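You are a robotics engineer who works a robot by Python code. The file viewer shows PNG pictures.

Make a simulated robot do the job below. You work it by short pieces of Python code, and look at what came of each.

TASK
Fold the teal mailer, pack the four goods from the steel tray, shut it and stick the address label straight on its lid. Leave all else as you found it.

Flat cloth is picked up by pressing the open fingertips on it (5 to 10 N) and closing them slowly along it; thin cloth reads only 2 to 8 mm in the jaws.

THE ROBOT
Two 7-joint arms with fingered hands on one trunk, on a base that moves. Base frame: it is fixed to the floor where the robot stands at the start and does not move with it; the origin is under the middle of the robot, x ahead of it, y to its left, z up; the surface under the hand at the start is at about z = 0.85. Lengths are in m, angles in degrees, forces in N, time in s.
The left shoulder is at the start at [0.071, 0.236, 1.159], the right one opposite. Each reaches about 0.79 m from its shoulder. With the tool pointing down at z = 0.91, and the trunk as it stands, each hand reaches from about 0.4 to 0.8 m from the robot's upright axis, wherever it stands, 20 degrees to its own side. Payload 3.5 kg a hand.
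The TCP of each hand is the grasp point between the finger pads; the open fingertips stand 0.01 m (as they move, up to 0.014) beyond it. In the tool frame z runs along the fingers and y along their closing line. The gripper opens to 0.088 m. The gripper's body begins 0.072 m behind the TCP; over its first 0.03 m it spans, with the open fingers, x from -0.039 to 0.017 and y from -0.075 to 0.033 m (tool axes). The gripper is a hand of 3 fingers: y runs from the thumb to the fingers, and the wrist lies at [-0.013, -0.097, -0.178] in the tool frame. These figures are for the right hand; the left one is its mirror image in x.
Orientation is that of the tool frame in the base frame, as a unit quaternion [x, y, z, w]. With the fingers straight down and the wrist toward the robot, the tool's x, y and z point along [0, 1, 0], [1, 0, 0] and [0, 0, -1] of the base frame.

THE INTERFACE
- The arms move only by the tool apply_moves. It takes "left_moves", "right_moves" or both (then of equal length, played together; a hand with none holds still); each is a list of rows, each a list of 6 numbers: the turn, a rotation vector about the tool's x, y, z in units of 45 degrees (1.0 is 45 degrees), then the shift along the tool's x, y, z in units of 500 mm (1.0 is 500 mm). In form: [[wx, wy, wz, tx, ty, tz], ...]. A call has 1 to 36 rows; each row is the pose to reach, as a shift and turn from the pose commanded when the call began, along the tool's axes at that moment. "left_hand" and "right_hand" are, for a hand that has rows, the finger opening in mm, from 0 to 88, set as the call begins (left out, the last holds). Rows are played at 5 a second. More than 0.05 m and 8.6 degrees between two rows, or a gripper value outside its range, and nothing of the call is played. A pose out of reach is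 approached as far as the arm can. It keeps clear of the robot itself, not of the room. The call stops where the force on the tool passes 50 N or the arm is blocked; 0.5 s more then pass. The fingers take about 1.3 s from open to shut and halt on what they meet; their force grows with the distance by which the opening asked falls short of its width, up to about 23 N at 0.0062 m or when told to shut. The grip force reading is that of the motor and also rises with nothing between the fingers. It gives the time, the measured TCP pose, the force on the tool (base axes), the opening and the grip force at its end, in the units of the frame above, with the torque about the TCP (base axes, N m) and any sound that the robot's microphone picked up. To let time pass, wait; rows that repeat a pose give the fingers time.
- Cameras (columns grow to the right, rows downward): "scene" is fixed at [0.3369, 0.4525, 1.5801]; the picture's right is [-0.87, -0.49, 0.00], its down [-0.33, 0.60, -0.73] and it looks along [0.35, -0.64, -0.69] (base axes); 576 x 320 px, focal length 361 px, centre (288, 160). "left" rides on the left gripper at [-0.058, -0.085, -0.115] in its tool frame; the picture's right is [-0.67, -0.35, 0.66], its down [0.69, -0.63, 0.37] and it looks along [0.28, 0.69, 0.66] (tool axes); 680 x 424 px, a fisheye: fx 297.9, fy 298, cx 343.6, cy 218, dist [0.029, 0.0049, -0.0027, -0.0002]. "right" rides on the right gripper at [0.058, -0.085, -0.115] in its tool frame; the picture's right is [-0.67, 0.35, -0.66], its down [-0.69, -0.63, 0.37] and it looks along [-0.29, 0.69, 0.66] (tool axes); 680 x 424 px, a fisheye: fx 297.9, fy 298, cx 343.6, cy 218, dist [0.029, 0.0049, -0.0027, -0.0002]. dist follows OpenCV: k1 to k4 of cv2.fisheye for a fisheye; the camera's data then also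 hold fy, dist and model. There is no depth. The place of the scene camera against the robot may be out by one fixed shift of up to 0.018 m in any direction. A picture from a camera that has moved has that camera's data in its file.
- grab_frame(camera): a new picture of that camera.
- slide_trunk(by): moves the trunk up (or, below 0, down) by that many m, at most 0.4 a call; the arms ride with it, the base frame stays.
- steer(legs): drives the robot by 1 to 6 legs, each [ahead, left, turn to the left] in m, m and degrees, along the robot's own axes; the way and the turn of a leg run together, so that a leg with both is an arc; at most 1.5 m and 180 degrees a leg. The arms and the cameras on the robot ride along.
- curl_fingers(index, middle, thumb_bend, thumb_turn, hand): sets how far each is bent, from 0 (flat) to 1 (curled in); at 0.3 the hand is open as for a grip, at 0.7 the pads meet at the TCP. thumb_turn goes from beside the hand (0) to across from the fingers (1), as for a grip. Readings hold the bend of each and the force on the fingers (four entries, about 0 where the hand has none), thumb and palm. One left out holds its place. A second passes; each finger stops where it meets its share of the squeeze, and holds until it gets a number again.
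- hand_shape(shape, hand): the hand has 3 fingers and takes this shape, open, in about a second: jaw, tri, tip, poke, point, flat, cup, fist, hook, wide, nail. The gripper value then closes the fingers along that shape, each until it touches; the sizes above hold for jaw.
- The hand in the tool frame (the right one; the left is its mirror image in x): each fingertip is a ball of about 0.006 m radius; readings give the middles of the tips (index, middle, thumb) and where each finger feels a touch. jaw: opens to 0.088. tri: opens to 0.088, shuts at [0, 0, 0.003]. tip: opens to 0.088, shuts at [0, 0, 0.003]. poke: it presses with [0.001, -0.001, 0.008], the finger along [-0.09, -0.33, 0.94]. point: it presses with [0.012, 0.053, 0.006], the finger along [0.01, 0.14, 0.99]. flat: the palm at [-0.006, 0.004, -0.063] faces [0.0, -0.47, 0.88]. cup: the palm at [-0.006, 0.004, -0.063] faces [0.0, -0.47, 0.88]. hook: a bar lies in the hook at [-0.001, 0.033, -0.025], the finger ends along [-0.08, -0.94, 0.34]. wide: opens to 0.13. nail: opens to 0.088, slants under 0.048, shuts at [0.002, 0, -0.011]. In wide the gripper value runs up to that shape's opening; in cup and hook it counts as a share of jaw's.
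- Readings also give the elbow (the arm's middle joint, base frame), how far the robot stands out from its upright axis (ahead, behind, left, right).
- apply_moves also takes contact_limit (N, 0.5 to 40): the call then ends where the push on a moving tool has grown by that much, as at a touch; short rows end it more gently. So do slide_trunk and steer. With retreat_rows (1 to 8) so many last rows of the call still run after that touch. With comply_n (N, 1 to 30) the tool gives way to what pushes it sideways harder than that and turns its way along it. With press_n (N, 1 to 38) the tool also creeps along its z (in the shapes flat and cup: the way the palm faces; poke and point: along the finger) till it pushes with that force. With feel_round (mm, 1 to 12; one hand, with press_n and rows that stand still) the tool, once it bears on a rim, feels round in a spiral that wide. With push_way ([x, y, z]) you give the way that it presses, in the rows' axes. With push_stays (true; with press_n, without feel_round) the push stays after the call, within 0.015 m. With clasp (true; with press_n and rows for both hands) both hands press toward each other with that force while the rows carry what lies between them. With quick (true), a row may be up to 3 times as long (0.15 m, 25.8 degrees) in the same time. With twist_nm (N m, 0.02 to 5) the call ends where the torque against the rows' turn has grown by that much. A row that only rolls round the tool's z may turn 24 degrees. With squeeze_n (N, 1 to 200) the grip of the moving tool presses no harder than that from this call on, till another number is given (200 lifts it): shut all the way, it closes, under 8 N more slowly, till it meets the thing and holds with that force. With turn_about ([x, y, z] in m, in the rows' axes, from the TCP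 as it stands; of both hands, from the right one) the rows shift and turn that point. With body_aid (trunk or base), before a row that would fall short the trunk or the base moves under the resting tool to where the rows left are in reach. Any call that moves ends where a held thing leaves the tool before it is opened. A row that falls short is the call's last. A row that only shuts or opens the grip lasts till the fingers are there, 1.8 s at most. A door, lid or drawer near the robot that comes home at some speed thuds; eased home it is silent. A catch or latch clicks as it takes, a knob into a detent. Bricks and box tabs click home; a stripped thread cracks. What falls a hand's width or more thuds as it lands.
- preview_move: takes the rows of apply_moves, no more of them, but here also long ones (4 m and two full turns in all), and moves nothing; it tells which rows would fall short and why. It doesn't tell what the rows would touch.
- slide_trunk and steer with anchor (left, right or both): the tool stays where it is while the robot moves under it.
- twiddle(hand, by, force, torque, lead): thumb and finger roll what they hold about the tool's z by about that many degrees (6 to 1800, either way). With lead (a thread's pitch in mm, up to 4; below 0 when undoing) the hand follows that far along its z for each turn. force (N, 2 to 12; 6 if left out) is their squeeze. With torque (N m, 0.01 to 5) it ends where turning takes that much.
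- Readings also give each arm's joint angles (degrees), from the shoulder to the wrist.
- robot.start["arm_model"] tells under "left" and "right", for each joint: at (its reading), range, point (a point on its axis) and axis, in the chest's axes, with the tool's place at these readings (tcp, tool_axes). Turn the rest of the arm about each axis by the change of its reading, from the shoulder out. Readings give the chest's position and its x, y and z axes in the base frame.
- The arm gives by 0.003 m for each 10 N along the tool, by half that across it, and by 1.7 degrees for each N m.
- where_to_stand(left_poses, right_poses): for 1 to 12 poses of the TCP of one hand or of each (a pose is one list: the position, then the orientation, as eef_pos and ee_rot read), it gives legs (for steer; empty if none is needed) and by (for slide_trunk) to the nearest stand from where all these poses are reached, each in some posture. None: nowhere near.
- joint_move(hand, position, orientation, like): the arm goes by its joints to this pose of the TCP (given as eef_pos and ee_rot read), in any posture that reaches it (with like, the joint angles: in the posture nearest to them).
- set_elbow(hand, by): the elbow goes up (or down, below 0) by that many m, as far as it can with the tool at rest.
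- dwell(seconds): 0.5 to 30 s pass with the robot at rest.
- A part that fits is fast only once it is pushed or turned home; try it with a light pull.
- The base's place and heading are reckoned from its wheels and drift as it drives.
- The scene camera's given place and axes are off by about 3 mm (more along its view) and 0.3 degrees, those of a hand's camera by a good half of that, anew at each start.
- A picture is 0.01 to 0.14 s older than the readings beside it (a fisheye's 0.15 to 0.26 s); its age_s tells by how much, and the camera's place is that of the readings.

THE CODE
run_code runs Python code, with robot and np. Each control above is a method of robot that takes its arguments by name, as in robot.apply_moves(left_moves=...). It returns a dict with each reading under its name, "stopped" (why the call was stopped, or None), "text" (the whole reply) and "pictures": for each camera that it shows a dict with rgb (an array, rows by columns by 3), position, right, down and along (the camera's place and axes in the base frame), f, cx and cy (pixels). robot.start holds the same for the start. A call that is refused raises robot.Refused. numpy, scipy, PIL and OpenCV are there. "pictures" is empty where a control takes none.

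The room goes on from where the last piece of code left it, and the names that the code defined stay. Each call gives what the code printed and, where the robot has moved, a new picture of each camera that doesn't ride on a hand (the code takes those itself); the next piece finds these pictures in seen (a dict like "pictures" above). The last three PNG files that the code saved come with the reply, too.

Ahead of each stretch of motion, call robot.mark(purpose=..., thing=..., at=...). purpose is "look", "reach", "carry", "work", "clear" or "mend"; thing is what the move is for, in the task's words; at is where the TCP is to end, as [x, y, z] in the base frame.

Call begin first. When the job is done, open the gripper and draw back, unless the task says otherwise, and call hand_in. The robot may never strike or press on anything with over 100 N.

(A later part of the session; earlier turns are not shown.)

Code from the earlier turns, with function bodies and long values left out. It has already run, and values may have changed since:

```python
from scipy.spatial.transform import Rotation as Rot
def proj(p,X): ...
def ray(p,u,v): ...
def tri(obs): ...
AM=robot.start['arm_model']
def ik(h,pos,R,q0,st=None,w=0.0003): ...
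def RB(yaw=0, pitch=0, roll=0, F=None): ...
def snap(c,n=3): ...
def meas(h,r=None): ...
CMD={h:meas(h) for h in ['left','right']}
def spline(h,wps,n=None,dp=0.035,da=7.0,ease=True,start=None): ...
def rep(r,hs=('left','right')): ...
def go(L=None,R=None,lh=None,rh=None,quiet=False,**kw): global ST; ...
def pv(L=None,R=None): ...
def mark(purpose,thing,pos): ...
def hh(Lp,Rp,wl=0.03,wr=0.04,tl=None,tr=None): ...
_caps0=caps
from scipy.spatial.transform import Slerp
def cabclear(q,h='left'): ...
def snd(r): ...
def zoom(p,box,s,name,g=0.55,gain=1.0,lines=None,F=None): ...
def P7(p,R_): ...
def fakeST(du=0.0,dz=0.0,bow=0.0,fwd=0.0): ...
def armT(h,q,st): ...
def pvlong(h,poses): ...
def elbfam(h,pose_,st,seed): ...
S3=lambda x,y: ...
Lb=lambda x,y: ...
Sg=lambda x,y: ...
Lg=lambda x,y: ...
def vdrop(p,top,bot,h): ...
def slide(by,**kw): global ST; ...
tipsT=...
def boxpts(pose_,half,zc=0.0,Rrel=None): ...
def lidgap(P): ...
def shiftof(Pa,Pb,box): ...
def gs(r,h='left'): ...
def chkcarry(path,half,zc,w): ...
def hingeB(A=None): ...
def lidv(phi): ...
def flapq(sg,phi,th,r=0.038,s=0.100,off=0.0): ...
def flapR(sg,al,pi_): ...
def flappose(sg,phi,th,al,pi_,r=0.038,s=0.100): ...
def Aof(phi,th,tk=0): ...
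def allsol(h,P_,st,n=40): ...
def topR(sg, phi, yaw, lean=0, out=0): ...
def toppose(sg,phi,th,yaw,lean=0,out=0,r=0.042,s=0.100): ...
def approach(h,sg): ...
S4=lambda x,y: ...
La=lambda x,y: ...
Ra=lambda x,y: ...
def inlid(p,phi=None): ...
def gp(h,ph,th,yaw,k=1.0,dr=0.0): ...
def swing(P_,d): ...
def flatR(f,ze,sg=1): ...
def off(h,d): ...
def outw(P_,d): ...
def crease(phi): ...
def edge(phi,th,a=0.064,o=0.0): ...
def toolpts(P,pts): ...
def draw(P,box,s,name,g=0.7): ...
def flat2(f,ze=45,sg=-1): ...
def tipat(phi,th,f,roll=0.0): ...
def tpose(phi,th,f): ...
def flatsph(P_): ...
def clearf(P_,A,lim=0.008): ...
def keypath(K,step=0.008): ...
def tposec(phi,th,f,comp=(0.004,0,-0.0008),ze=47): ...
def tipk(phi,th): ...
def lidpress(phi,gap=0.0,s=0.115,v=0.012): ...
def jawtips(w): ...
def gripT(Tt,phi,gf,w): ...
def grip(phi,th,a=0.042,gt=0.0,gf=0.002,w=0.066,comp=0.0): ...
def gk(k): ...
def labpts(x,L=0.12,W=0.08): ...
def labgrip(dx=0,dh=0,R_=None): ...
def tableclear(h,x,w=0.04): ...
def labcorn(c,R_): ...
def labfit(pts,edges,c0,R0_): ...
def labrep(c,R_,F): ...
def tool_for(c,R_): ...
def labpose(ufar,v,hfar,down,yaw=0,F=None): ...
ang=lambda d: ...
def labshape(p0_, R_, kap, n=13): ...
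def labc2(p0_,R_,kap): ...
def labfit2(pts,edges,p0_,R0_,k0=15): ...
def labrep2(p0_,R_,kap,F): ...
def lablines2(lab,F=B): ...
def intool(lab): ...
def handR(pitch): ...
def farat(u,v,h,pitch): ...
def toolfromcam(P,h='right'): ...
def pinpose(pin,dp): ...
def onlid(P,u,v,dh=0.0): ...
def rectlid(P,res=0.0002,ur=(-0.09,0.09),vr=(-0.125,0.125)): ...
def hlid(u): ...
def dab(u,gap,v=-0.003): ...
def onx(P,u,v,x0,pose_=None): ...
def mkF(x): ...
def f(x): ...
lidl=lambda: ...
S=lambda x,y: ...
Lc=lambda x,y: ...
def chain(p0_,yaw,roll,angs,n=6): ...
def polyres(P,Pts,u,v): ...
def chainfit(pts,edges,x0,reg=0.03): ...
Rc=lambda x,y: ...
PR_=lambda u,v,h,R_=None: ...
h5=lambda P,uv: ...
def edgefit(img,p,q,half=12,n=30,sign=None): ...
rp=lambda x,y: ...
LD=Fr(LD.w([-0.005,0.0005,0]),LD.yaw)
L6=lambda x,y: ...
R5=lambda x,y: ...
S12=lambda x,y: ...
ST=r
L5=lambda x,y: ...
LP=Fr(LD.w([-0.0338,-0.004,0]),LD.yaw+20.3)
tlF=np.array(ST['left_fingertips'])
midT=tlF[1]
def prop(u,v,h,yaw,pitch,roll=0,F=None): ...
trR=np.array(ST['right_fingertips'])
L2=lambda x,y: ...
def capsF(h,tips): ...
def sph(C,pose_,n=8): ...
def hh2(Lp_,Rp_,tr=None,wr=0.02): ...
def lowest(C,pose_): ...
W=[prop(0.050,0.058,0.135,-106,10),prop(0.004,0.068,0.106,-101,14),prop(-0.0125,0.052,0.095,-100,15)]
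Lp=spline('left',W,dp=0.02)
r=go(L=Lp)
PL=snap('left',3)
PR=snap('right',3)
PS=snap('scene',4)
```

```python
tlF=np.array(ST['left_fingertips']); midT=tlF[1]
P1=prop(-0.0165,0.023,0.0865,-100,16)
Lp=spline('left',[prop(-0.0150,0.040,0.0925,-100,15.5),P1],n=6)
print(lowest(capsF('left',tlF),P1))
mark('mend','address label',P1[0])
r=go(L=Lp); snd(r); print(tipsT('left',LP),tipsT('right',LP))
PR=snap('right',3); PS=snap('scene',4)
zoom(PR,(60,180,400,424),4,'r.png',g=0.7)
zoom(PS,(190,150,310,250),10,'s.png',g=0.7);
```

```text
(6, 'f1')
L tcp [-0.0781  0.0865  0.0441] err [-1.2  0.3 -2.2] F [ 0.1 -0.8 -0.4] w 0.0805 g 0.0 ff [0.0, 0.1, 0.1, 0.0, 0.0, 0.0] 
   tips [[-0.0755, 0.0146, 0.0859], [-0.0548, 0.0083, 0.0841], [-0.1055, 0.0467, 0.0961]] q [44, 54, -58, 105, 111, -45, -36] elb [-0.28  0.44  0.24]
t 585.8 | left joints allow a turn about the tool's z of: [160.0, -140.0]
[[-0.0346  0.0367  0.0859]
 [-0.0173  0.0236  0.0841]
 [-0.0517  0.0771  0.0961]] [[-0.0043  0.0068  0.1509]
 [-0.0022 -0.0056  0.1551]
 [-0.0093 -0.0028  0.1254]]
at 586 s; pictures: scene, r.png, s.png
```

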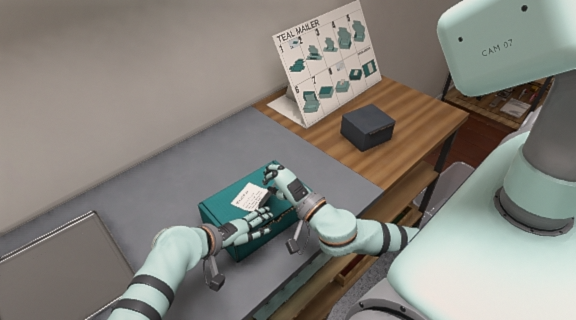

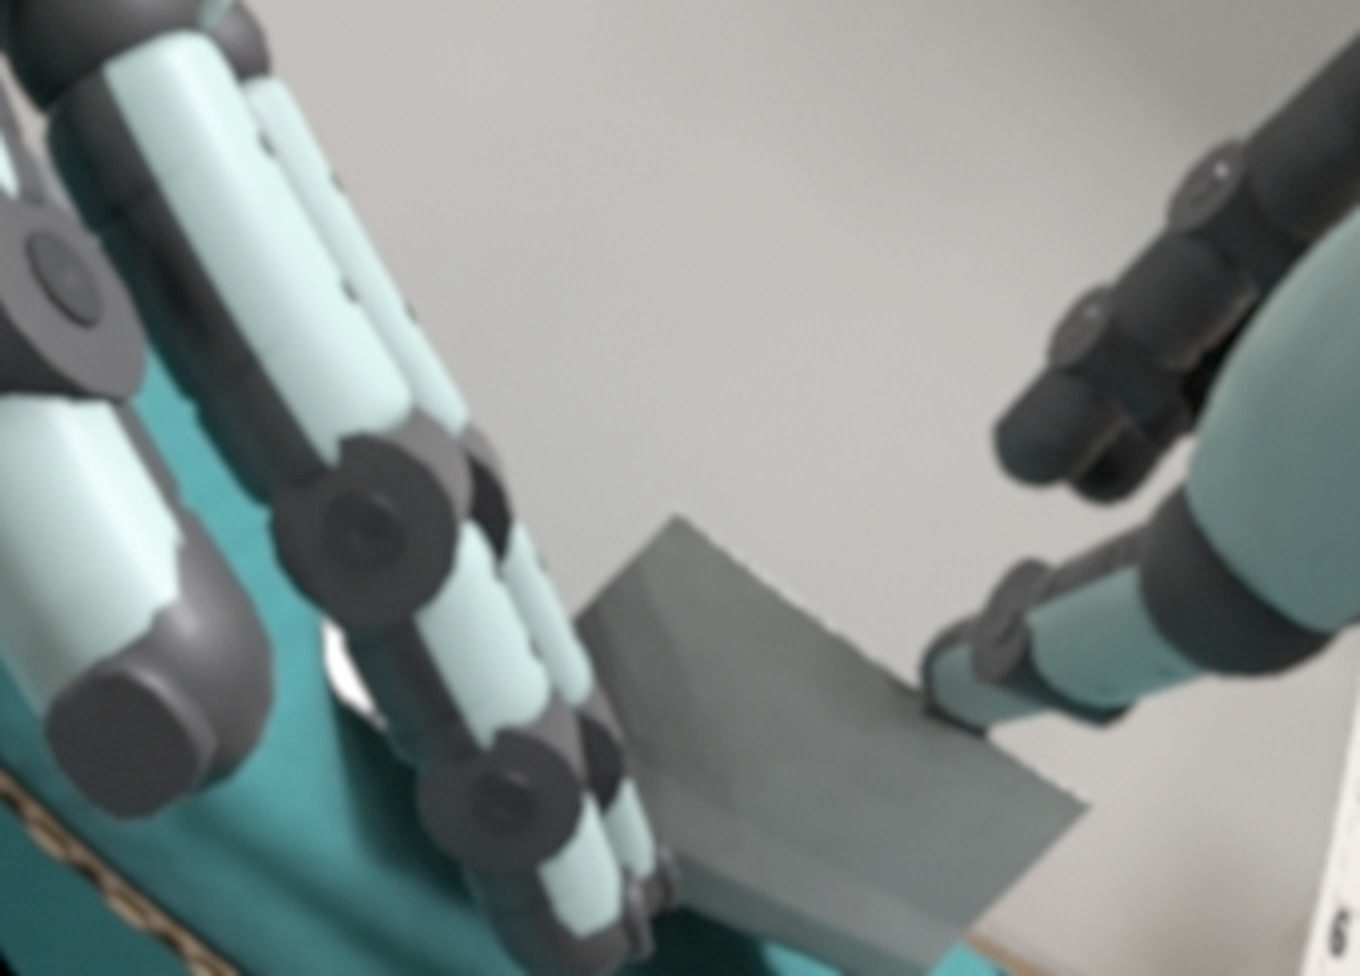

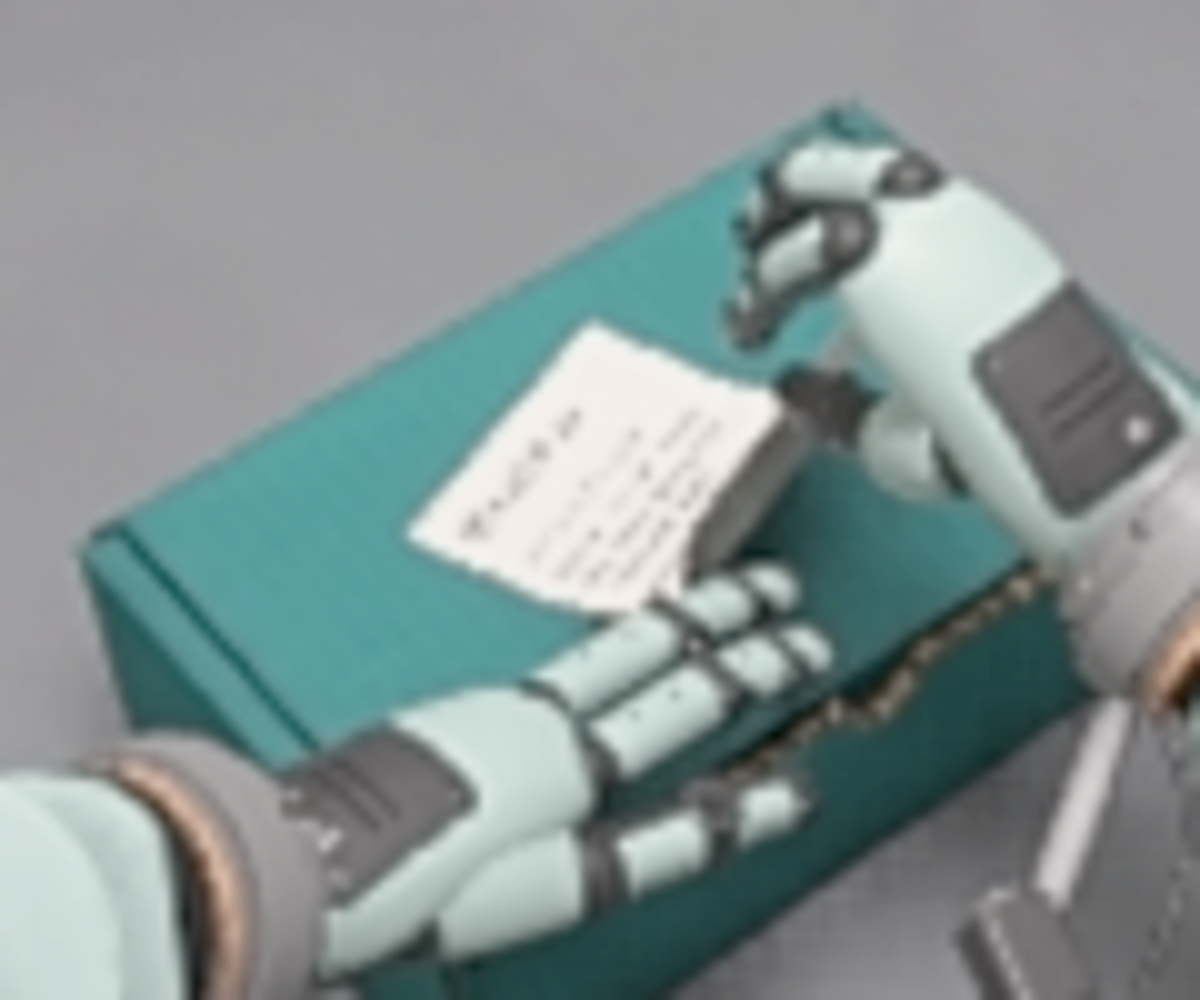

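```python
thT=np.array(ST['right_fingertips'][2]); print(thT)
Rsq=RB(0,68,0,F=LP); Rnow=CMD['right'][1]
t0=LP.l(CMD['right'][0]+Rnow@thT); print(t0)
sl_=Slerp([0,1],Rot.from_matrix([Rnow,Rsq]))
def thp(u,v,h,R_): return (LP.w([u,v,h])-R_@thT,R_)
W=[thp(t0[0]-0.016,t0[1],t0[2]-0.001,sl_(0.15).as_matrix()),thp(t0[0]-0.030,t0[1],t0[2]-0.002,sl_(0.55).as_matrix()),thp(-0.056,-0.002,0.120,Rsq)]
Rp=spline('right',W,n=12)
print([hh2(CMD['left'],x,trR) for x in Rp[::3]+Rp[-1:]],tableclear('right',Rp[-1]))
print(pvlong('right',[Rp[5],Rp[-1],(LP.w([-0.045,0,0.125]),Rsq),(LP.w([-0.015,0,0.106]),Rsq)]))
mark('mend','address label',Rp[-1][0])
r=go(R=Rp); snd(r); rep(r,['left']); print(tipsT('left',LP),tipsT('right',LP))
PR=snap('right',3); PS=snap('scene',4); PL=snap('left',3)
zoom(PR,(60,180,400,424),4,'r.png',g=0.7)
zoom(PS,(190,150,310,250),10,'s.png',g=0.7)
zoom(PL,(100,40,400,300),4,'l.png',g=0.7);
```

```text
[-0.0072 -0.0408  0.0022]
[-0.00873205 -0.00359317  0.12642486]
[(33, 'f1', 'thtip'), (34, 'f1', 'thtip'), (37, 'f1', 'thtip'), (39, 'f0', 'thtip'), (40, 'f0', 'thtip')] ('wrist', 104)
every row is in reach
R tcp [-0.072  -0.0177  0.1577] err [ 0.3  0.  -1. ] F [-0.6 -0.5  1. ] w 0.0127 g 0.1 ff [0.0, 0.1, 0.0, 0.0, 0.0, 0.1] 
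   tips [[-0.0838, -0.0189, 0.1448], [-0.0748, -0.0276, 0.149], [-0.0822, -0.0293, 0.1192]] q [3, 19, -48, 123, -68, -42, 91] elb [-0.41 -0.34  0.08]
t 588.7 | right joints allow a turn about the tool's z of: [30.0, -190.0]
L tcp [-0.0783  0.0863  0.0443] err [-1.4  0.1 -2. ] F [0.6 0.2 1.2] w 0.0805 g 0.1 ff [0.0, 0.0, 0.1, 0.1, 0.0, 0.0] 
   tips [[-0.0757, 0.0145, 0.0861], [-0.055, 0.0082, 0.0843], [-0.1057, 0.0465, 0.0963]] q [43, 54, -58, 105, 111, -45, -36] elb [-0.28  0.44  0.24]
t 588.7 | right joints allow a turn about the tool's z of: [30.0, -190.0]
[[-0.0349  0.0366  0.0861]
 [-0.0176  0.0235  0.0843]
 [-0.052   0.077   0.0963]] [[-0.0539  0.008   0.1448]
 [-0.0484 -0.0032  0.149 ]
 [-0.0559 -0.0023  0.1192]]
at 589 s; pictures: scene, r.png, s.png, l.png
```

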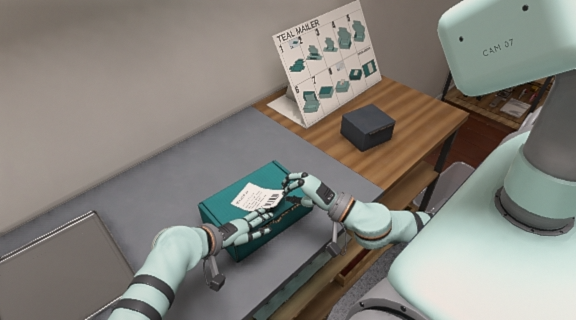

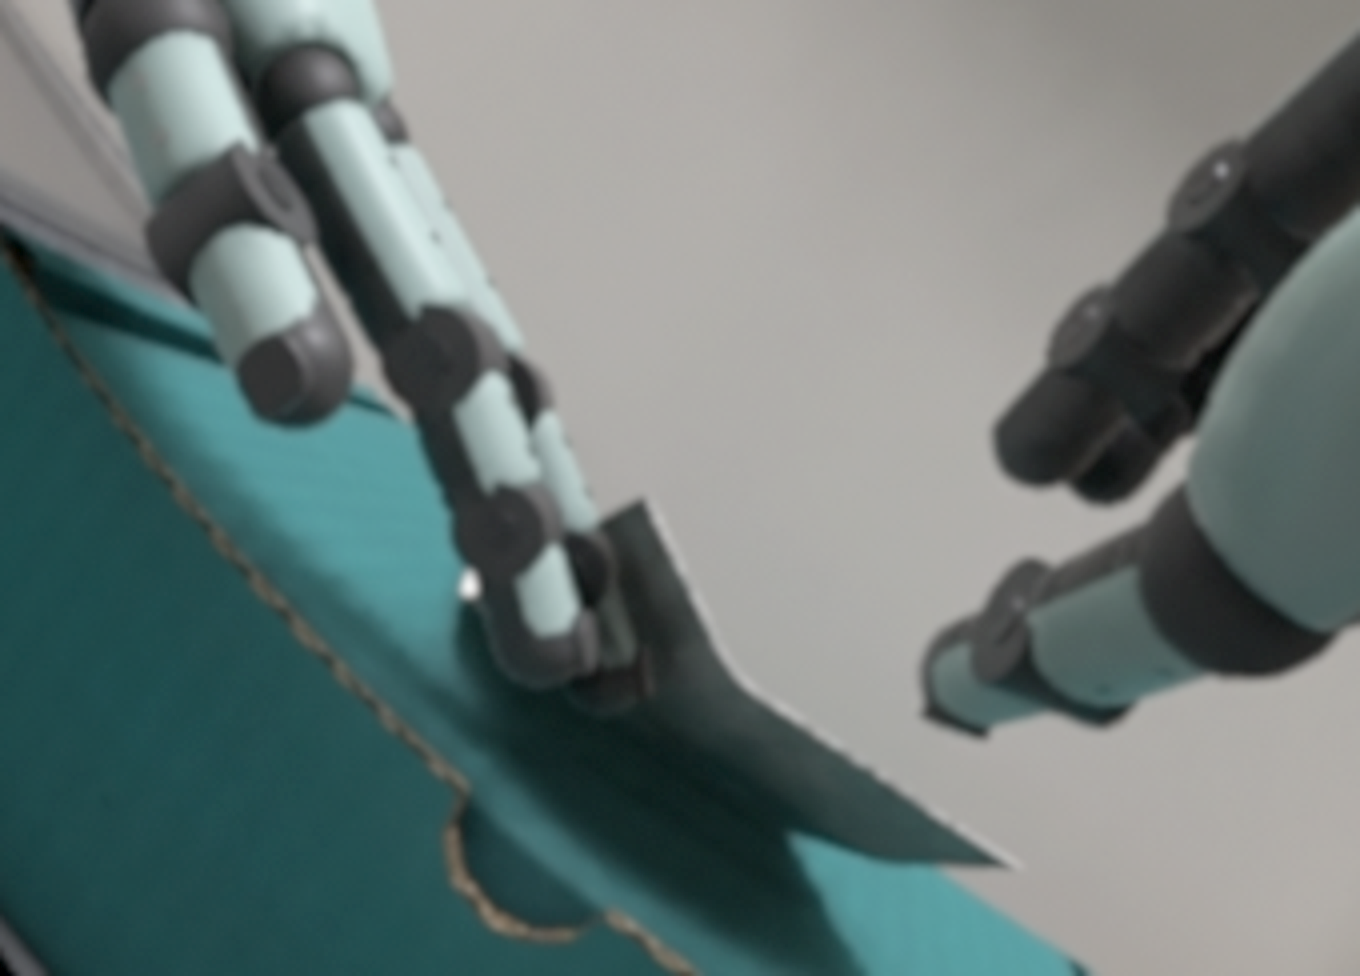

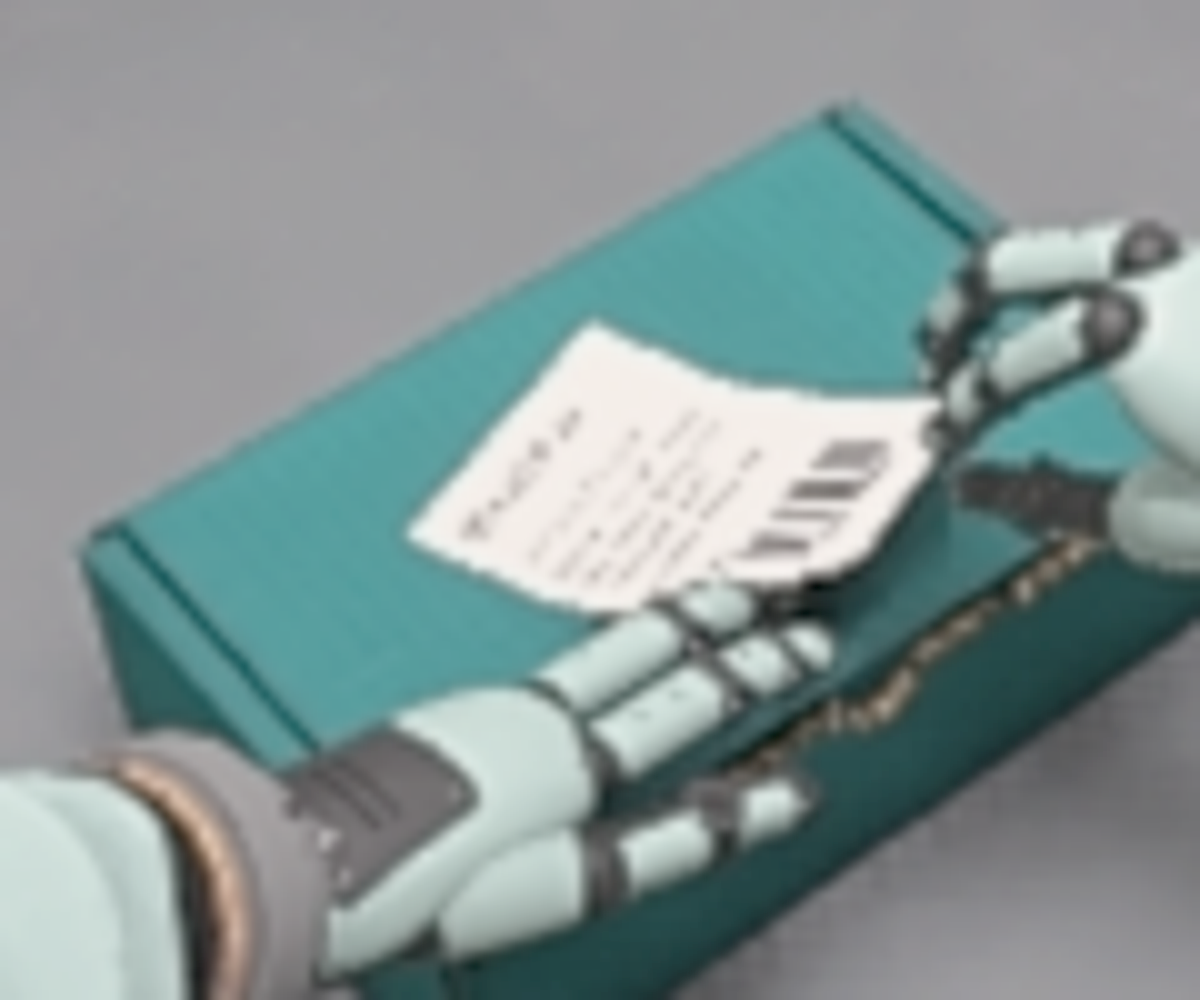

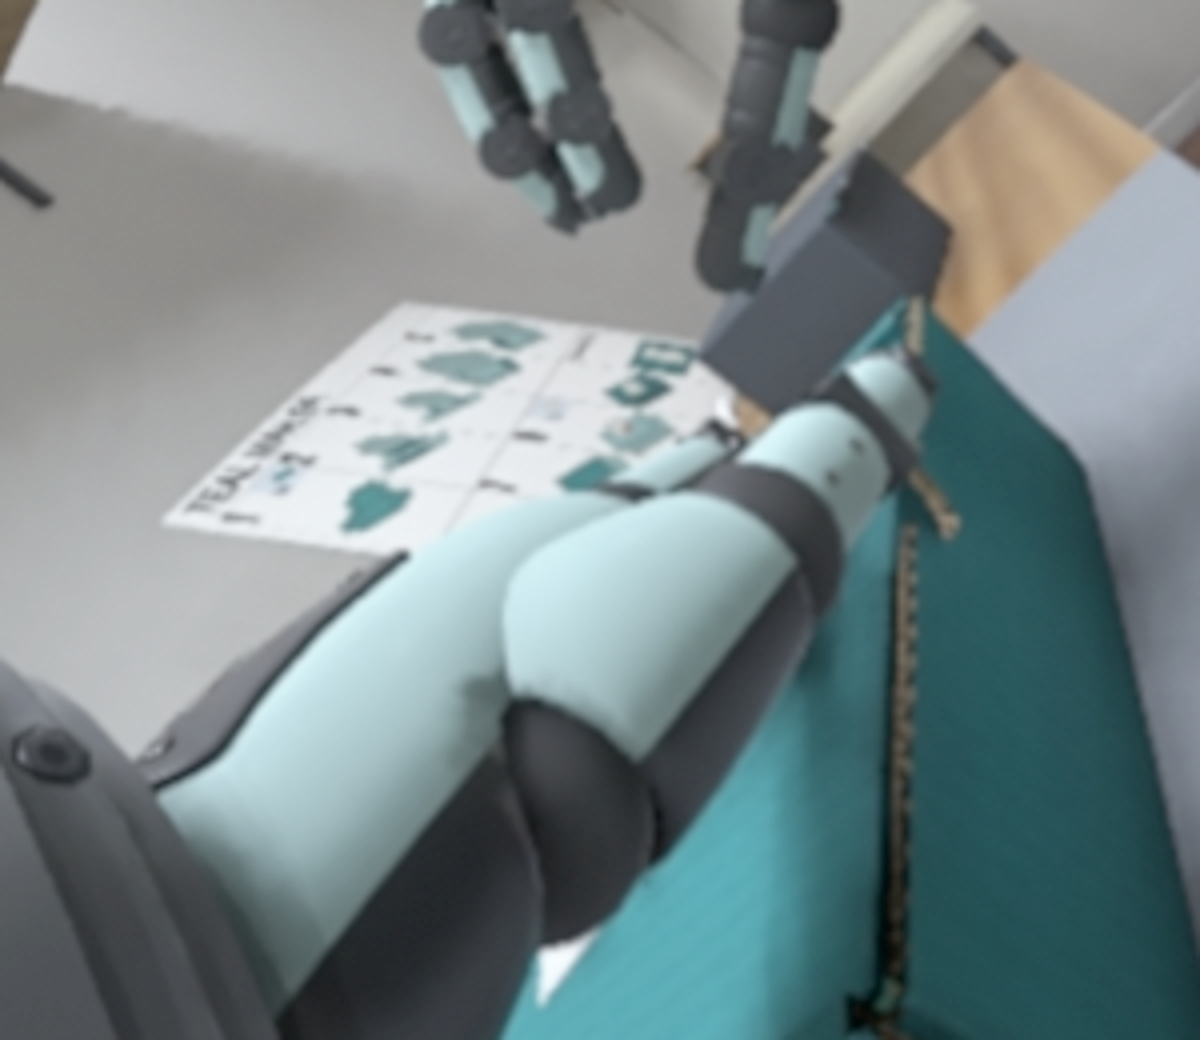

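```python
PS=snap('scene',10)
R4=lambda x,y:(60+x/4,180+y/4); S10=lambda x,y:(190+x/10,150+y/10); L4=lambda x,y:(100+x/4,40+y/4)
for k,obs in (('NR',[h5(PR,R4(1018,866)),h5(PS,S10(945,398))]),('NR3',[h5(PR,R4(1018,866)),h5(PS,S10(945,398)),h5(PL,L4(722,394))]),('K',[h5(PR,R4(738,683)),h5(PS,S10(868,557))]),('NL',[h5(PR,R4(643,500)),h5(PS,S10(765,590))]),('H2R',[h5(PR,R4(880,858)),h5(PS,S10(835,397))]),('FR',[h5(PS,S10(593,320))]*1+[h5(PR,R4(760,800))])):
    X,e=tri(obs); print(k,LP.l(X).round(4),np.round(e,4))
# points of the near edge at a given distance from hinge 1
for nm,(x,y) in (('NL',(643,500)),('K',(738,683)),('m',(870,770)),('NR',(1018,866))):
    d=LP.R.T@ray(PR,*(np.array(R4(x,y))-.5)); o=LP.l(PR['position'])
    print(nm,[(o+d*(uu-o[0])/d[0]).round(4).tolist() for uu in (-0.026,-0.030,-0.034)])
zoom(PS,(245,175,300,225),22,'s.png',g=1.0);
```

```text
NR [-0.0254 -0.0415  0.0983] [0.0018 0.0018]
NR3 [-0.031  -0.0382  0.1002] [0.0013 0.005  0.004 ]
K [-0.034   0.0118  0.1002] [0.0001 0.0001]
NL [-0.0227  0.0352  0.1094] [0.0017 0.0017]
H2R [ 0.0056 -0.0404  0.082 ] [0.0005 0.0005]
FR [ 0.0826 -0.0487  0.0614] [0.0002 0.0002]
NL [[-0.026, 0.0342, 0.1106], [-0.03, 0.0349, 0.1109], [-0.034, 0.0356, 0.1113]]
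K [[-0.026, 0.009, 0.0989], [-0.03, 0.0103, 0.0996], [-0.034, 0.0117, 0.1002]]
m [[-0.026, -0.0139, 0.0994], [-0.03, -0.012, 0.1], [-0.034, -0.0101, 0.1007]]
NR [[-0.026, -0.0431, 0.099], [-0.03, -0.0404, 0.0996], [-0.034, -0.0377, 0.1002]]
at 589 s; pictures: s.png
```

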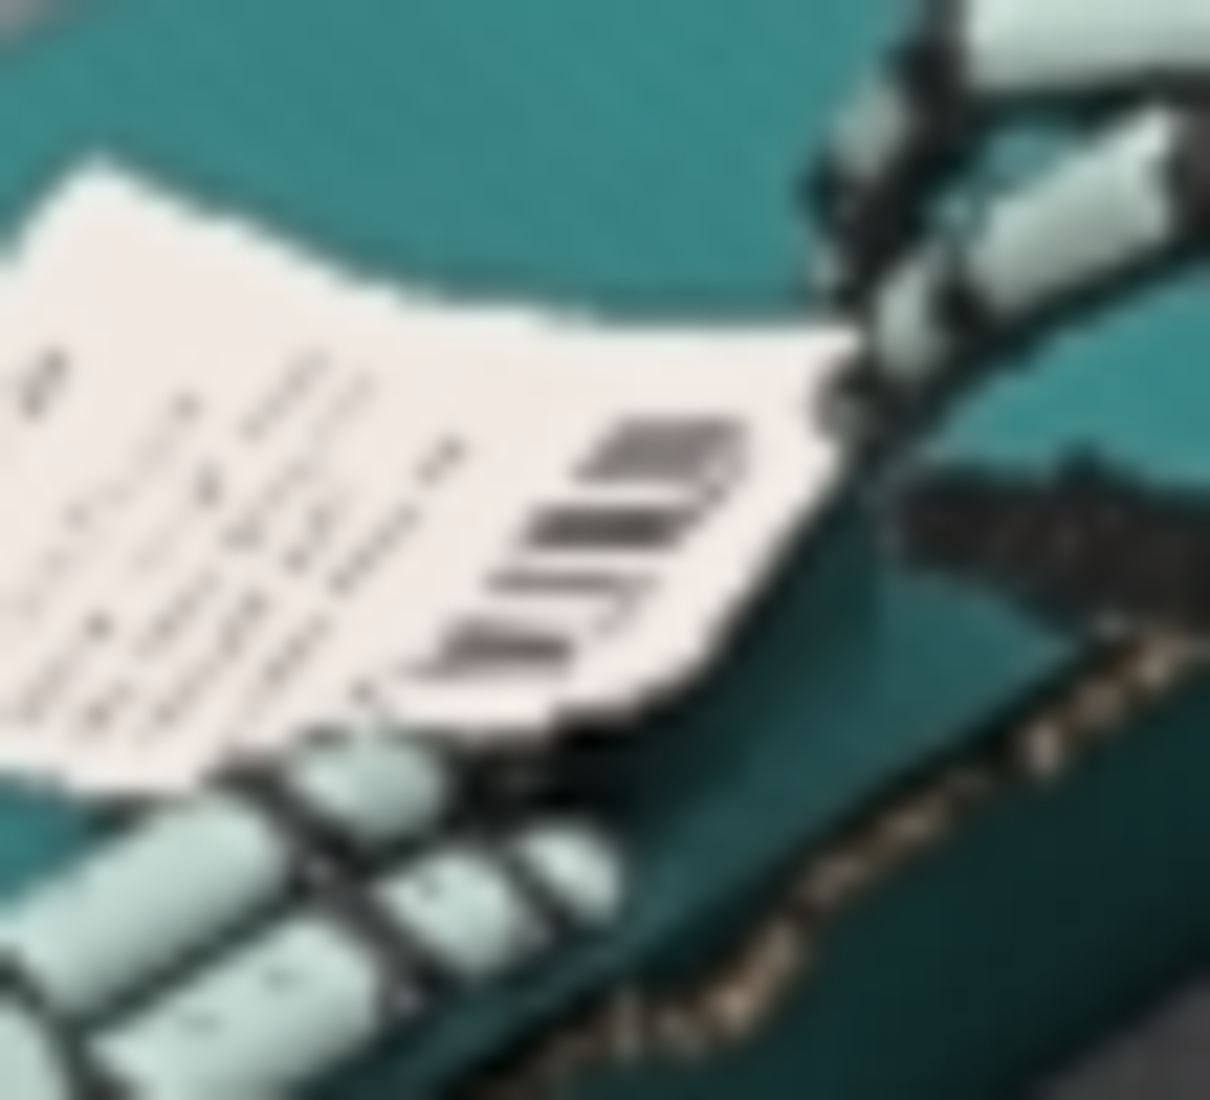

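```python
Rg_=RB(0,59,0,F=LP)
thO=np.array([0,-0.0150,0.003])
def thq(u,v,h,R_=None): R_=Rg_ if R_ is None else R_; return (LP.w([u,v,h])-R_@thO,R_)
pre=thq(-0.049,0.0,0.107)
Rp=spline('right',[pre],n=8)
Lp=spline('left',[(CMD['left'][0]+[0,0,0.008],CMD['left'][1])],n=8)
print([hh2(a,b,None,0.017) for a,b in list(zip(Lp,Rp))[3::4]],hh2(Lp[-1],thq(-0.024,0,0.091),None,0.017),tableclear('right',thq(-0.024,0,0.091)))
print(pvlong('right',[pre,thq(-0.024,0,0.091)]))
mark('mend','address label',pre[0])
r=go(L=Lp,R=Rp,rh=17); snd(r); print(tipsT('left',LP),tipsT('right',LP),r['right_fingertips'],r['right_shape'])
PR=snap('right',3); PS=snap('scene',6); PL=snap('left',3)
zoom(PR,(150,180,400,400),5,'r.png',g=0.7)
zoom(PS,(215,160,315,240),13,'s.png',g=0.7)
zoom(PL,(200,70,360,200),8,'l.png',g=0.7);
```

```text
[(35, 'f0', 'thtip'), (26, 'f0', 'thtip')] (10, 'f1', 'thtip') ('wrist', 73)
every row is in reach
L tcp [-0.0776  0.0861  0.0537] err [-0.7 -0.  -0.6] F [0.2 0.2 0.5] w 0.0805 g 0.1 ff [0.0, 0.0, 0.0, 0.1, 0.1, 0.0] 
   tips [[-0.075, 0.0143, 0.0955], [-0.0543, 0.008, 0.0937], [-0.105, 0.0463, 0.1057]] q [44, 54, -58, 106, 111, -46, -35] elb [-0.28  0.44  0.25]
R tcp [-0.073  -0.0231  0.1216] err [-1.4 -0.1  0.2] F [ 0.6 -0.6  0.9] w 0.0188 g 0.1 ff [0.0, 0.0, 0.0, 0.0, 0.0, 0.0] 
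   tips [[-0.0644, -0.0155, 0.1325], [-0.0601, -0.0281, 0.132], [-0.0789, -0.0255, 0.1074]] q [2, 20, -48, 123, -53, -44, 81] elb [-0.41 -0.34  0.08]
t 590.7 | left joints allow a turn about the tool's z of: [220.0, -140.0] | right joints allow a turn about the tool's z of: [30.0, -170.0]
[[-0.0343  0.0362  0.0955]
 [-0.017   0.0231  0.0937]
 [-0.0514  0.0766  0.1057]] [[-0.0345  0.0046  0.1325]
 [-0.0348 -0.0087  0.132 ]
 [-0.0515  0.0002  0.1074]] [[0.0041, 0.0149, 0.0034], [-0.0092, 0.0142, 0.0033], [-0.0001, -0.0154, 0.002]] jaw
at 591 s; pictures: scene, r.png, s.png, l.png
```

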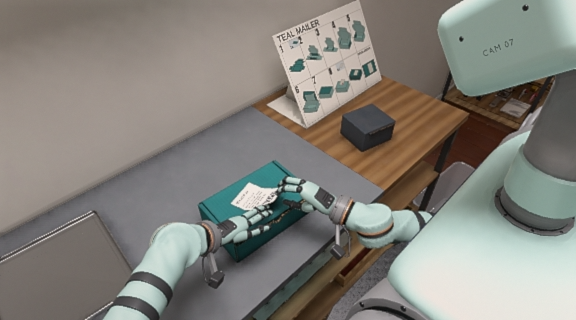

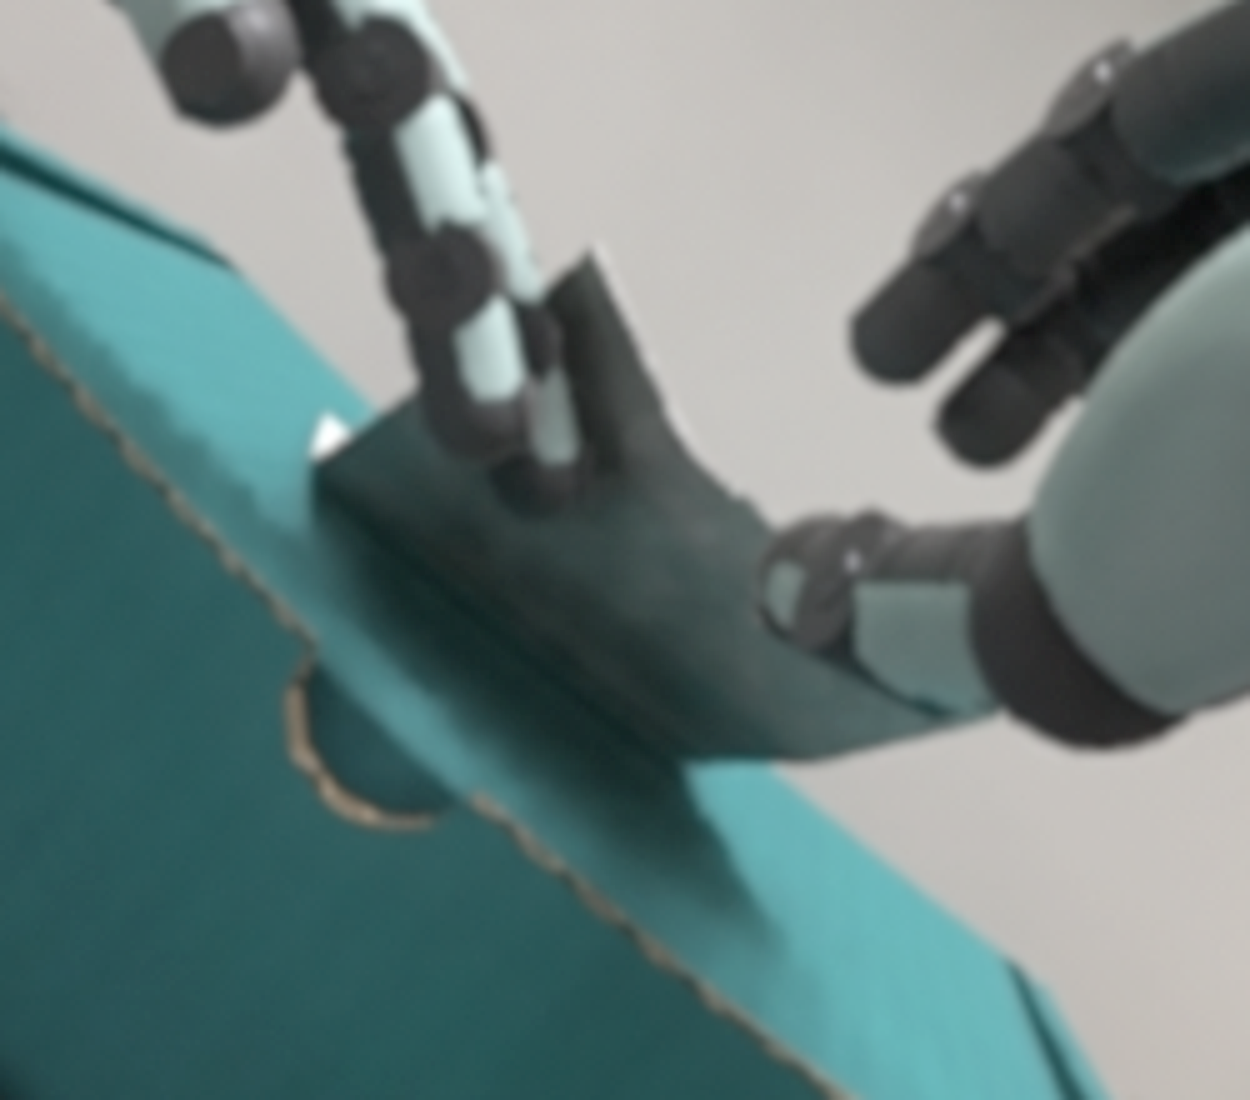

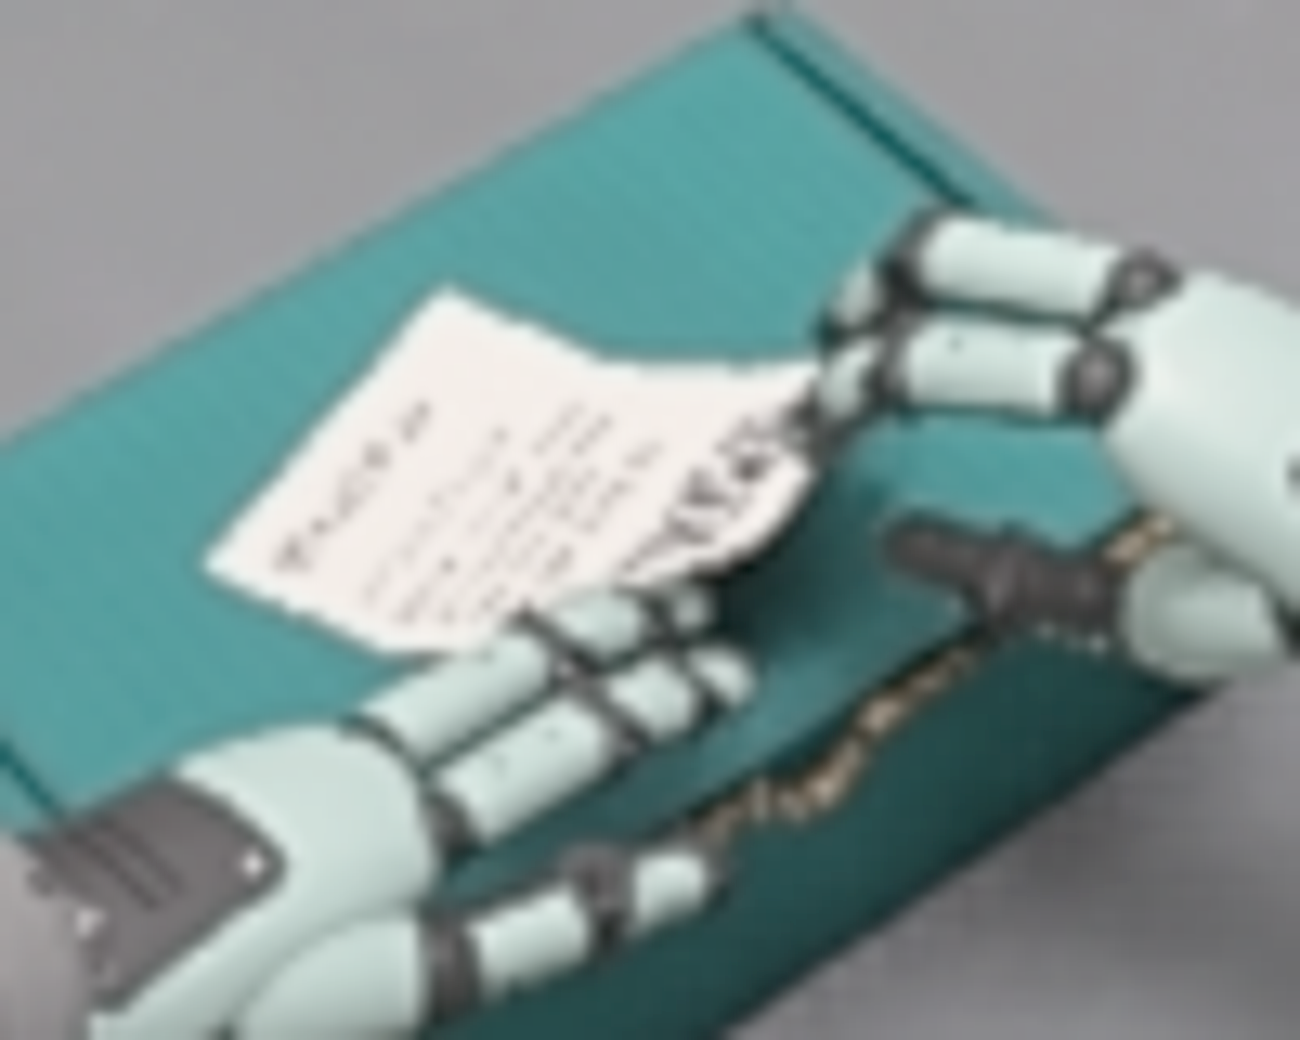

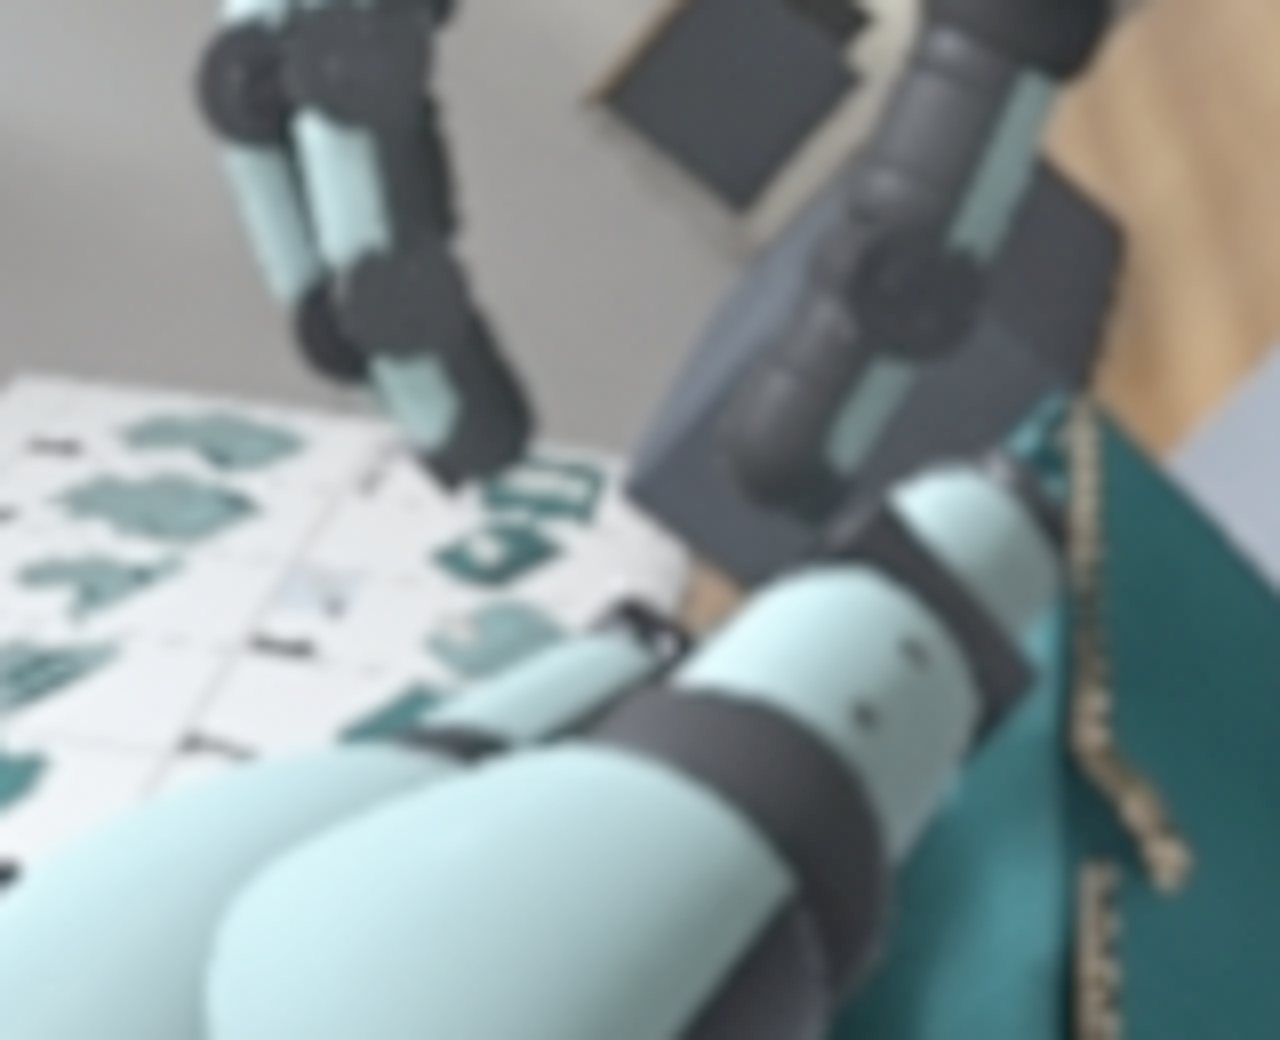

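```python
R5b=lambda x,y:(150+x/5,180+y/5); S13=lambda x,y:(215+x/13,160+y/13)
for k,obs in (('K',[h5(PR,R5b(690,452)),h5(PS,S13(750,555))]),('H1R',[h5(PR,R5b(682,760)),h5(PS,S13(600,362))]),('H1L',[h5(PR,R5b(312,463)),h5(PS,S13(385,650))]),('FL',[h5(PR,R5b(330,415)),h5(PS,S13(203,568))])):
    X,e=tri(obs); print(k,LP.l(X).round(4),np.round(e,4))
o=LP.l(PR['position']); print('cam',o.round(4))
for nm,(x,y) in (('NL',(595,245)),('K',(690,452)),('m',(765,522))):
    d=LP.R.T@ray(PR,*(np.array(R5b(x,y))-.5))
    print(nm,[(o+d*(uu-o[0])/d[0]).round(4).tolist() for uu in (-0.020,-0.024,-0.028,-0.032)])
for nm,(x,y) in (('H1R',(682,760)),('H2R',(815,762)),('e',(990,715))):
    d=LP.R.T@ray(PR,*(np.array(R5b(x,y))-.5)); print(nm,(o+d*(-0.0375-o[1])/d[1]).round(4))
o=LP.l(PS['position'])
for nm,(x,y) in (('K',(750,555)),('e',(815,475))):
    d=LP.R.T@ray(PS,*(np.array(S13(x,y))-.5)); print(nm,[(o+d*(hh_-o[2])/d[2]).round(4).tolist() for hh_ in (0.105,0.110,0.115)])
th=meas('right')[0]+meas('right')[1]@np.array(ST['right_fingertips'][2]); print('thumb in scene zoom',((proj(PS,th)+.5-[215,160])*13).round())
```

```text
K [-0.0251  0.0129  0.1082] [0.0013 0.0013]
H1R [ 0.0418 -0.0402  0.0688] [0.0003 0.0003]
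H1L [0.0388 0.037  0.0685] [0.0001 0.0001]
FL [0.0779 0.0373 0.0696] [0.0004 0.0004]
cam [-0.1883  0.0558  0.11  ]
NL [[-0.02, 0.0347, 0.1189], [-0.024, 0.0352, 0.1187], [-0.028, 0.0357, 0.1185], [-0.032, 0.0362, 0.1182]]
K [[-0.02, 0.0104, 0.1088], [-0.024, 0.0114, 0.1088], [-0.028, 0.0125, 0.1088], [-0.032, 0.0136, 0.1089]]
m [[-0.02, -0.0022, 0.1084], [-0.024, -0.0008, 0.1084], [-0.028, 0.0006, 0.1085], [-0.032, 0.002, 0.1085]]
H1R [ 0.036  -0.0375  0.0697]
H2R [-0.0003 -0.0375  0.0872]
e [-0.0283 -0.0375  0.1081]
K [[-0.0237, 0.0122, 0.105], [-0.026, 0.0157, 0.11], [-0.0282, 0.0193, 0.115]]
e [[-0.0244, -0.0089, 0.105], [-0.0267, -0.0052, 0.11], [-0.0289, -0.0015, 0.115]]
thumb in scene zoom [925. 559.]
at 591 s; pictures: none, as the robot has not moved
```

```python
tg=thq(-0.0240,0.0,0.0918)
Rp=spline('right',[tg],n=7)
mark('mend','address label',tg[0])
r=go(R=Rp); snd(r); print(tipsT('right',LP))
PR=snap('right',3); PS=snap('scene',6)
zoom(PR,(190,190,380,370),6,'r.png',g=0.7)
zoom(PS,(215,160,315,240),13,'s.png',g=0.7);
```

```text
R tcp [-0.0498 -0.0145  0.1051] err [-1.7 -0.1 -1.1] F [-0.2 -1.   0.9] w 0.0189 g 0.0 ff [0.0, 0.0, 0.1, 0.1, 0.1, 0.1] 
   tips [[-0.0412, -0.0069, 0.116], [-0.037, -0.0195, 0.1155], [-0.0557, -0.0169, 0.0909]] q [5, 18, -46, 116, -56, -41, 85] elb [-0.4  -0.33  0.08]
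t 592.5 | right joints allow a turn about the tool's z of: [30.0, -170.0]
[[-0.0098  0.0047  0.116 ]
 [-0.0101 -0.0086  0.1155]
 [-0.0268  0.0003  0.0909]]
at 592 s; pictures: scene, r.png, s.png
```

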